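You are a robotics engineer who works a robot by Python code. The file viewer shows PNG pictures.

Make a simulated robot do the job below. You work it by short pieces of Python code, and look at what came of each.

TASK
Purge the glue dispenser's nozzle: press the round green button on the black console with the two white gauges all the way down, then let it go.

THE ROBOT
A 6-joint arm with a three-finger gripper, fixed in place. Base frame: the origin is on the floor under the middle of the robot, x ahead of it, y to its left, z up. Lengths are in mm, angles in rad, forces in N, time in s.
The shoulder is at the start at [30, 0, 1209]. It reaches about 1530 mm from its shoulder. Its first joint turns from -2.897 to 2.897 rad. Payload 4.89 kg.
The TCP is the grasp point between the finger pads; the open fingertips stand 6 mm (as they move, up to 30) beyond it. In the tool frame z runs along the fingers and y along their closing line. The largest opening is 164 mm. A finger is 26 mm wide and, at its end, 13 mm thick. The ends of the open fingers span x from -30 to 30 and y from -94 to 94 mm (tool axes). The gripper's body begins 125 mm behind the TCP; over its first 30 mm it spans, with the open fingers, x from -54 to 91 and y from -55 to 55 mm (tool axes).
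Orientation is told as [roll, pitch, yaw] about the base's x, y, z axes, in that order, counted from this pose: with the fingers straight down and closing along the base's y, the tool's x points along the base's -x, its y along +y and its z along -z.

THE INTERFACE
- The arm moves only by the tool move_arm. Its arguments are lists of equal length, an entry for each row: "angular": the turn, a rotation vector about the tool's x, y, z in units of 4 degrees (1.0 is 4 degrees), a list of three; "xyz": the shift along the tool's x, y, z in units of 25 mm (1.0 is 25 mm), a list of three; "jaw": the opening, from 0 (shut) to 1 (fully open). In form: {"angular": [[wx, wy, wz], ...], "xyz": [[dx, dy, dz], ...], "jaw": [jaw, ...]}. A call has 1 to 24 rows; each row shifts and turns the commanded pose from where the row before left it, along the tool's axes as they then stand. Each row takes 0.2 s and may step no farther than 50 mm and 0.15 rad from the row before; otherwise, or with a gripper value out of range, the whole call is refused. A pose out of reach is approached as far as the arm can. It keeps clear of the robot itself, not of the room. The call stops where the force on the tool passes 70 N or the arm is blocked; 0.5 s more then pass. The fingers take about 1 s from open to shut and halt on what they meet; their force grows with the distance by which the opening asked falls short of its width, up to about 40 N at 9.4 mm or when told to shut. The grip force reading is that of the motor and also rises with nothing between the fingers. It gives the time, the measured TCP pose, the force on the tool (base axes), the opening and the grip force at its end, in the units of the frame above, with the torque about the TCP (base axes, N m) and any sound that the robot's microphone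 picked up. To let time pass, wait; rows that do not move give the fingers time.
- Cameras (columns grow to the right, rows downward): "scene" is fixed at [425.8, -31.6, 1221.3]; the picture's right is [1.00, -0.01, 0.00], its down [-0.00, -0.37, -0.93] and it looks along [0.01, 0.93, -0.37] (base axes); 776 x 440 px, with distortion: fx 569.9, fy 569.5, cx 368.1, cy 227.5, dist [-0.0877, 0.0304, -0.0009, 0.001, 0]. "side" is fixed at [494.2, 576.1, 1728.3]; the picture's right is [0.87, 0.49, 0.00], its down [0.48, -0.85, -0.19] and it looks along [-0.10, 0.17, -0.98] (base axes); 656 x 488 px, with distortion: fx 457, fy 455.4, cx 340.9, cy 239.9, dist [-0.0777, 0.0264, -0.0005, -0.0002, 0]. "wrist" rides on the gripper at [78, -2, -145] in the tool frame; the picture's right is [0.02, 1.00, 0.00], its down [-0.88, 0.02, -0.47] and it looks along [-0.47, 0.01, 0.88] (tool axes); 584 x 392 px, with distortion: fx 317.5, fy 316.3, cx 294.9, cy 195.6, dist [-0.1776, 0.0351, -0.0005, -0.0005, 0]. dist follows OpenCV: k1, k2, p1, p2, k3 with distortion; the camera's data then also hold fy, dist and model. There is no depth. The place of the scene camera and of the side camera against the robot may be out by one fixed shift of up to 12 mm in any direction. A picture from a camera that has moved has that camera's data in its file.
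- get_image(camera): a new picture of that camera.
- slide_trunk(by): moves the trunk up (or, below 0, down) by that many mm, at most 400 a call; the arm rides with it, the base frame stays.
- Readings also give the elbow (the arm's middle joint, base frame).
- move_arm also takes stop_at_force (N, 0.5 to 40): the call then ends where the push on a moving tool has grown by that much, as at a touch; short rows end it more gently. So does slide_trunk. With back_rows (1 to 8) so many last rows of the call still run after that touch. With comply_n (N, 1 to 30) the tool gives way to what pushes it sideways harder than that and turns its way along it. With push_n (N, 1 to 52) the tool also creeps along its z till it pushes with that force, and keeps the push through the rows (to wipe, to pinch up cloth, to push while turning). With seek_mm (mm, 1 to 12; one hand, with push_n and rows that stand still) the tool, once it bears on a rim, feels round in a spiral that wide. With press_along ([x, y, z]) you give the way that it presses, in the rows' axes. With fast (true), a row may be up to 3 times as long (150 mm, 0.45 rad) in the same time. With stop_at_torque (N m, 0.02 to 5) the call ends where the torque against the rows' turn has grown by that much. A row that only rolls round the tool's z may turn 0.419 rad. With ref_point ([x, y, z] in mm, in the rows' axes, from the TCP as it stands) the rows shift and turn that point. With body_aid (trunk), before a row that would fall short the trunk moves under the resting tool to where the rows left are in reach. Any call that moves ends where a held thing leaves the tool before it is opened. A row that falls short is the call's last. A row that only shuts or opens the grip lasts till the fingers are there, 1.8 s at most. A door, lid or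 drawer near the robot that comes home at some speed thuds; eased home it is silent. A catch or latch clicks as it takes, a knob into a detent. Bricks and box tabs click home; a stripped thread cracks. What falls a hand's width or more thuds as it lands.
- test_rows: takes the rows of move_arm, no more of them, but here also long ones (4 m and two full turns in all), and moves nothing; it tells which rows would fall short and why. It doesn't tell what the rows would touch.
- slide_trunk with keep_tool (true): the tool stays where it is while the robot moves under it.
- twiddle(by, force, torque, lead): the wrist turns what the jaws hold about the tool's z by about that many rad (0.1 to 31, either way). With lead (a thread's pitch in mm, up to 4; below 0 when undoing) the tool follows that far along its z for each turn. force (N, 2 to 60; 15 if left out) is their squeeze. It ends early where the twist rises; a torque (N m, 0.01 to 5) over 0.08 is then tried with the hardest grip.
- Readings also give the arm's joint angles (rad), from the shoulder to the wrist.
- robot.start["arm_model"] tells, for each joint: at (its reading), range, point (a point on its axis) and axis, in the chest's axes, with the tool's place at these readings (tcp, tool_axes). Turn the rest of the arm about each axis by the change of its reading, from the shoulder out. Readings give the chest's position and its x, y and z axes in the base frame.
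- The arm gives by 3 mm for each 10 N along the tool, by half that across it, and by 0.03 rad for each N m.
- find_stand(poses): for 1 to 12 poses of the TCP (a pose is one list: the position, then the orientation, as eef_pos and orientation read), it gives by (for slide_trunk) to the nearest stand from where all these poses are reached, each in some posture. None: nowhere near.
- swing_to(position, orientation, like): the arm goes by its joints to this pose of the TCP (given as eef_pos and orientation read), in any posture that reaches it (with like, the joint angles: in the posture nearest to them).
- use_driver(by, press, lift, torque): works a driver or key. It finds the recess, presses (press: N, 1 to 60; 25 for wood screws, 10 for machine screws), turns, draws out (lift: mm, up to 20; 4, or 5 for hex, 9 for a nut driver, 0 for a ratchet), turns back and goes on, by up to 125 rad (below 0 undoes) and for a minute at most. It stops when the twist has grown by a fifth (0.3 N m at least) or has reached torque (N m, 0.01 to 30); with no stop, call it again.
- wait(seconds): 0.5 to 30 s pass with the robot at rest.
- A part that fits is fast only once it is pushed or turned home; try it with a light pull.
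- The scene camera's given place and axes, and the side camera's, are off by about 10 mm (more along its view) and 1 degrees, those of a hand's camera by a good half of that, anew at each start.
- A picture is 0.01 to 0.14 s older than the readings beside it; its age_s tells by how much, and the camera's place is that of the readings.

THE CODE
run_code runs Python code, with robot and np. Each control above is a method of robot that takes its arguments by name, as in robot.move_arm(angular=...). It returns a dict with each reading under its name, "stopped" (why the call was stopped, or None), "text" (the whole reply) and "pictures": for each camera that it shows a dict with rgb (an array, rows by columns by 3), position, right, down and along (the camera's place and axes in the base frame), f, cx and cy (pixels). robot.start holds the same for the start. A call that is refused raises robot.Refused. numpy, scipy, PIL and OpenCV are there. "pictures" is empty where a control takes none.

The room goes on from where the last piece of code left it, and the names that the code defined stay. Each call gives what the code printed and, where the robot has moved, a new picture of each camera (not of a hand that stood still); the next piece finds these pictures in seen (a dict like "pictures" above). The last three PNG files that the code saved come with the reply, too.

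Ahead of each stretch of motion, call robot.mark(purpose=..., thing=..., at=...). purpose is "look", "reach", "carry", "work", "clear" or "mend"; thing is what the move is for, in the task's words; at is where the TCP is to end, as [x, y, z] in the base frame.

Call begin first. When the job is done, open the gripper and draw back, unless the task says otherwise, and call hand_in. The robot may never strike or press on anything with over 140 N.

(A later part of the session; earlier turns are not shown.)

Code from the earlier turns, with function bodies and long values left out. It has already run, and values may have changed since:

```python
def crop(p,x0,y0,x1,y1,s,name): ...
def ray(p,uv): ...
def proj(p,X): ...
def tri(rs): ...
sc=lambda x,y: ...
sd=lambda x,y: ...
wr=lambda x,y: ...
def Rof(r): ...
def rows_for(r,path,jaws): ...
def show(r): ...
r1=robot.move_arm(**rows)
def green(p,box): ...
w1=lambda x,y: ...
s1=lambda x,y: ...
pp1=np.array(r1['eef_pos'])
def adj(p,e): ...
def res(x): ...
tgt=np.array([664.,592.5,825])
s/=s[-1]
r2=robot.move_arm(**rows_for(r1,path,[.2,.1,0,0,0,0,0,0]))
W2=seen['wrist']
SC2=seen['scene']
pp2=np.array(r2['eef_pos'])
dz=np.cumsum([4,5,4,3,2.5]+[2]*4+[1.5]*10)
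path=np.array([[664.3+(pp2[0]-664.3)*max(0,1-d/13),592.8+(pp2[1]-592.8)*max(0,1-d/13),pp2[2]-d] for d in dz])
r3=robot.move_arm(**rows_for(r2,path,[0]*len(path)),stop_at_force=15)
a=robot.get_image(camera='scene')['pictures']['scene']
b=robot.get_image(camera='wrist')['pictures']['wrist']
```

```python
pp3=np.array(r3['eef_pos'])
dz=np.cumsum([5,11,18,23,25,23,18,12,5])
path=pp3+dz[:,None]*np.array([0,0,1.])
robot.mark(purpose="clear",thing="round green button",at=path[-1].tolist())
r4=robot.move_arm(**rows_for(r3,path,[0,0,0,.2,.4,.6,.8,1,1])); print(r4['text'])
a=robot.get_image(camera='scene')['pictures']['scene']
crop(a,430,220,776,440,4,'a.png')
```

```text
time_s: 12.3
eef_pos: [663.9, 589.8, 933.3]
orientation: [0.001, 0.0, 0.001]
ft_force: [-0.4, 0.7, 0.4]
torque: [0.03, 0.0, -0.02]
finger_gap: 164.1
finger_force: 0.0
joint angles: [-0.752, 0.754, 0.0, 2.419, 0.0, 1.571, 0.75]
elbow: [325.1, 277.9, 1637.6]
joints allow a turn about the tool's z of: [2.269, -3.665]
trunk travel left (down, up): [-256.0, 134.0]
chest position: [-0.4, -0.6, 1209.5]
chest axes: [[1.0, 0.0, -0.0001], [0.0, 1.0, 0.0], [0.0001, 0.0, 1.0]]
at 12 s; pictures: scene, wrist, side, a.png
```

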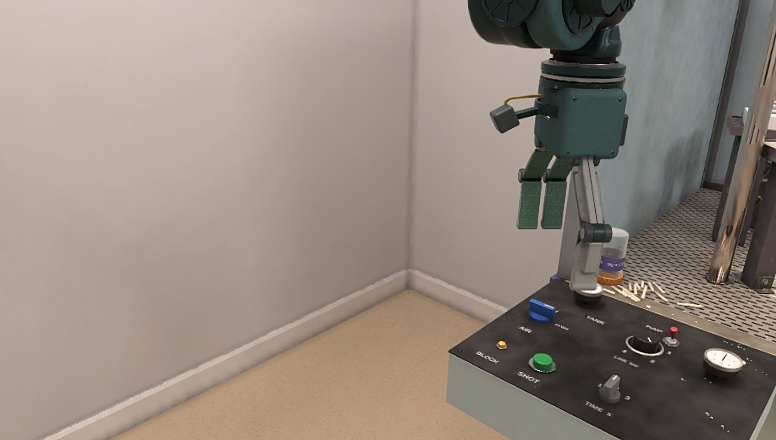

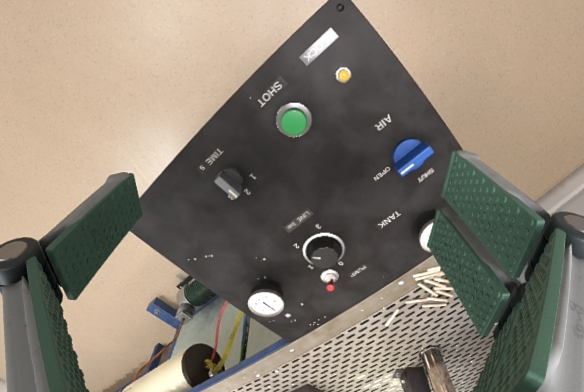

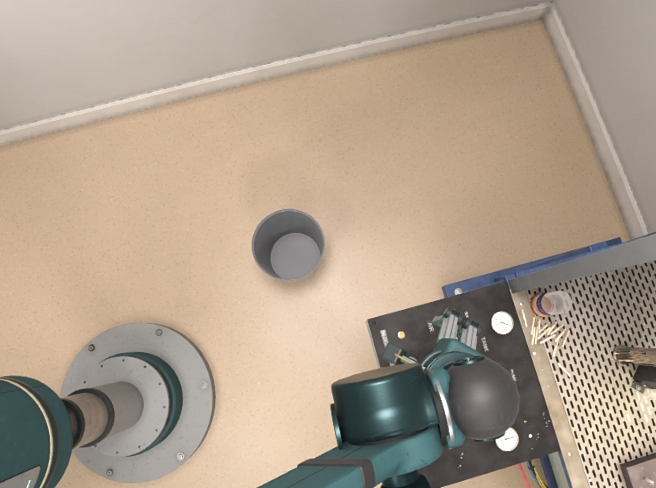

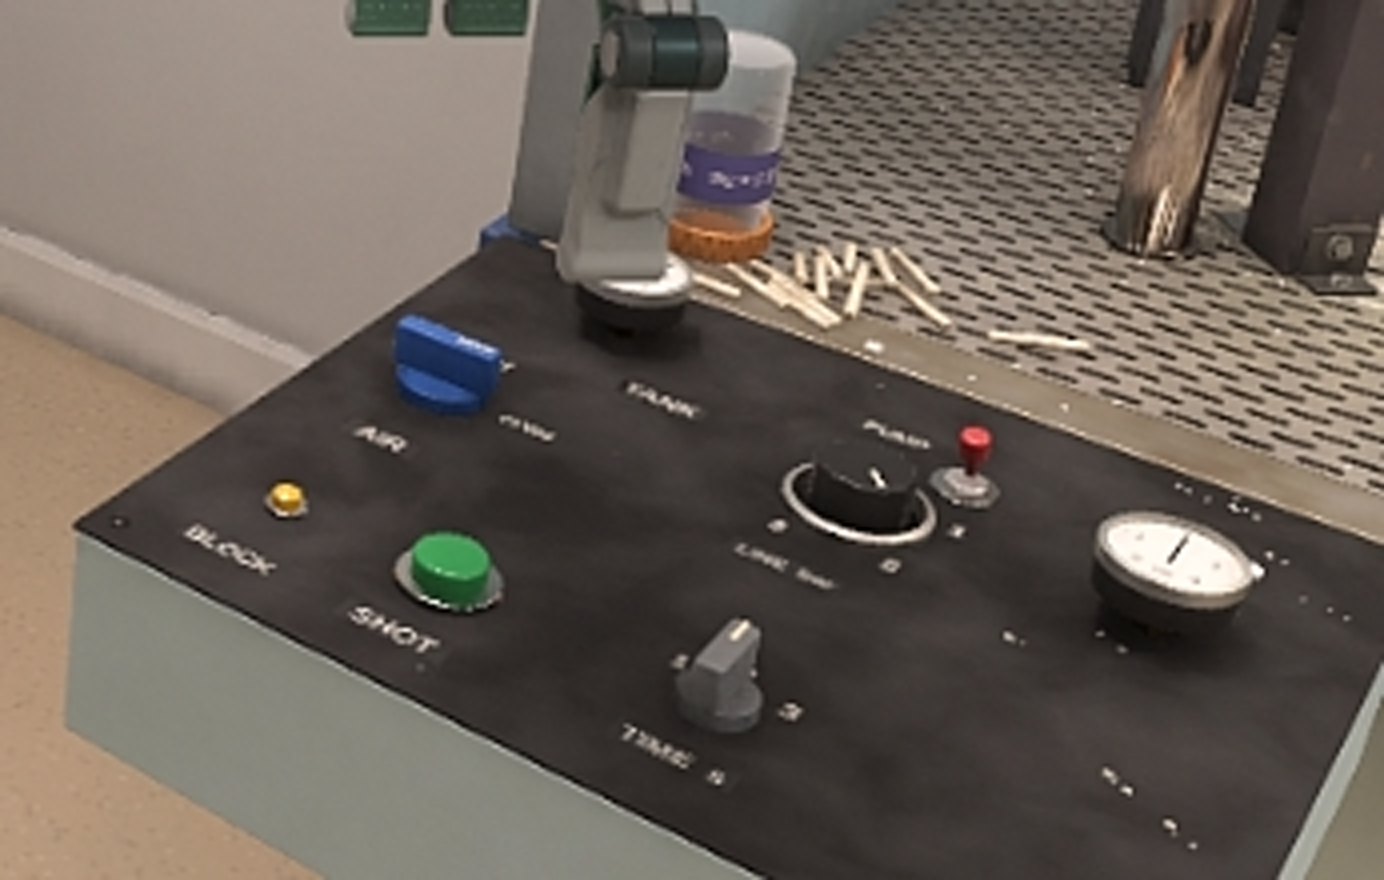

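Request:
hand_in()

```text
Handed in.
```

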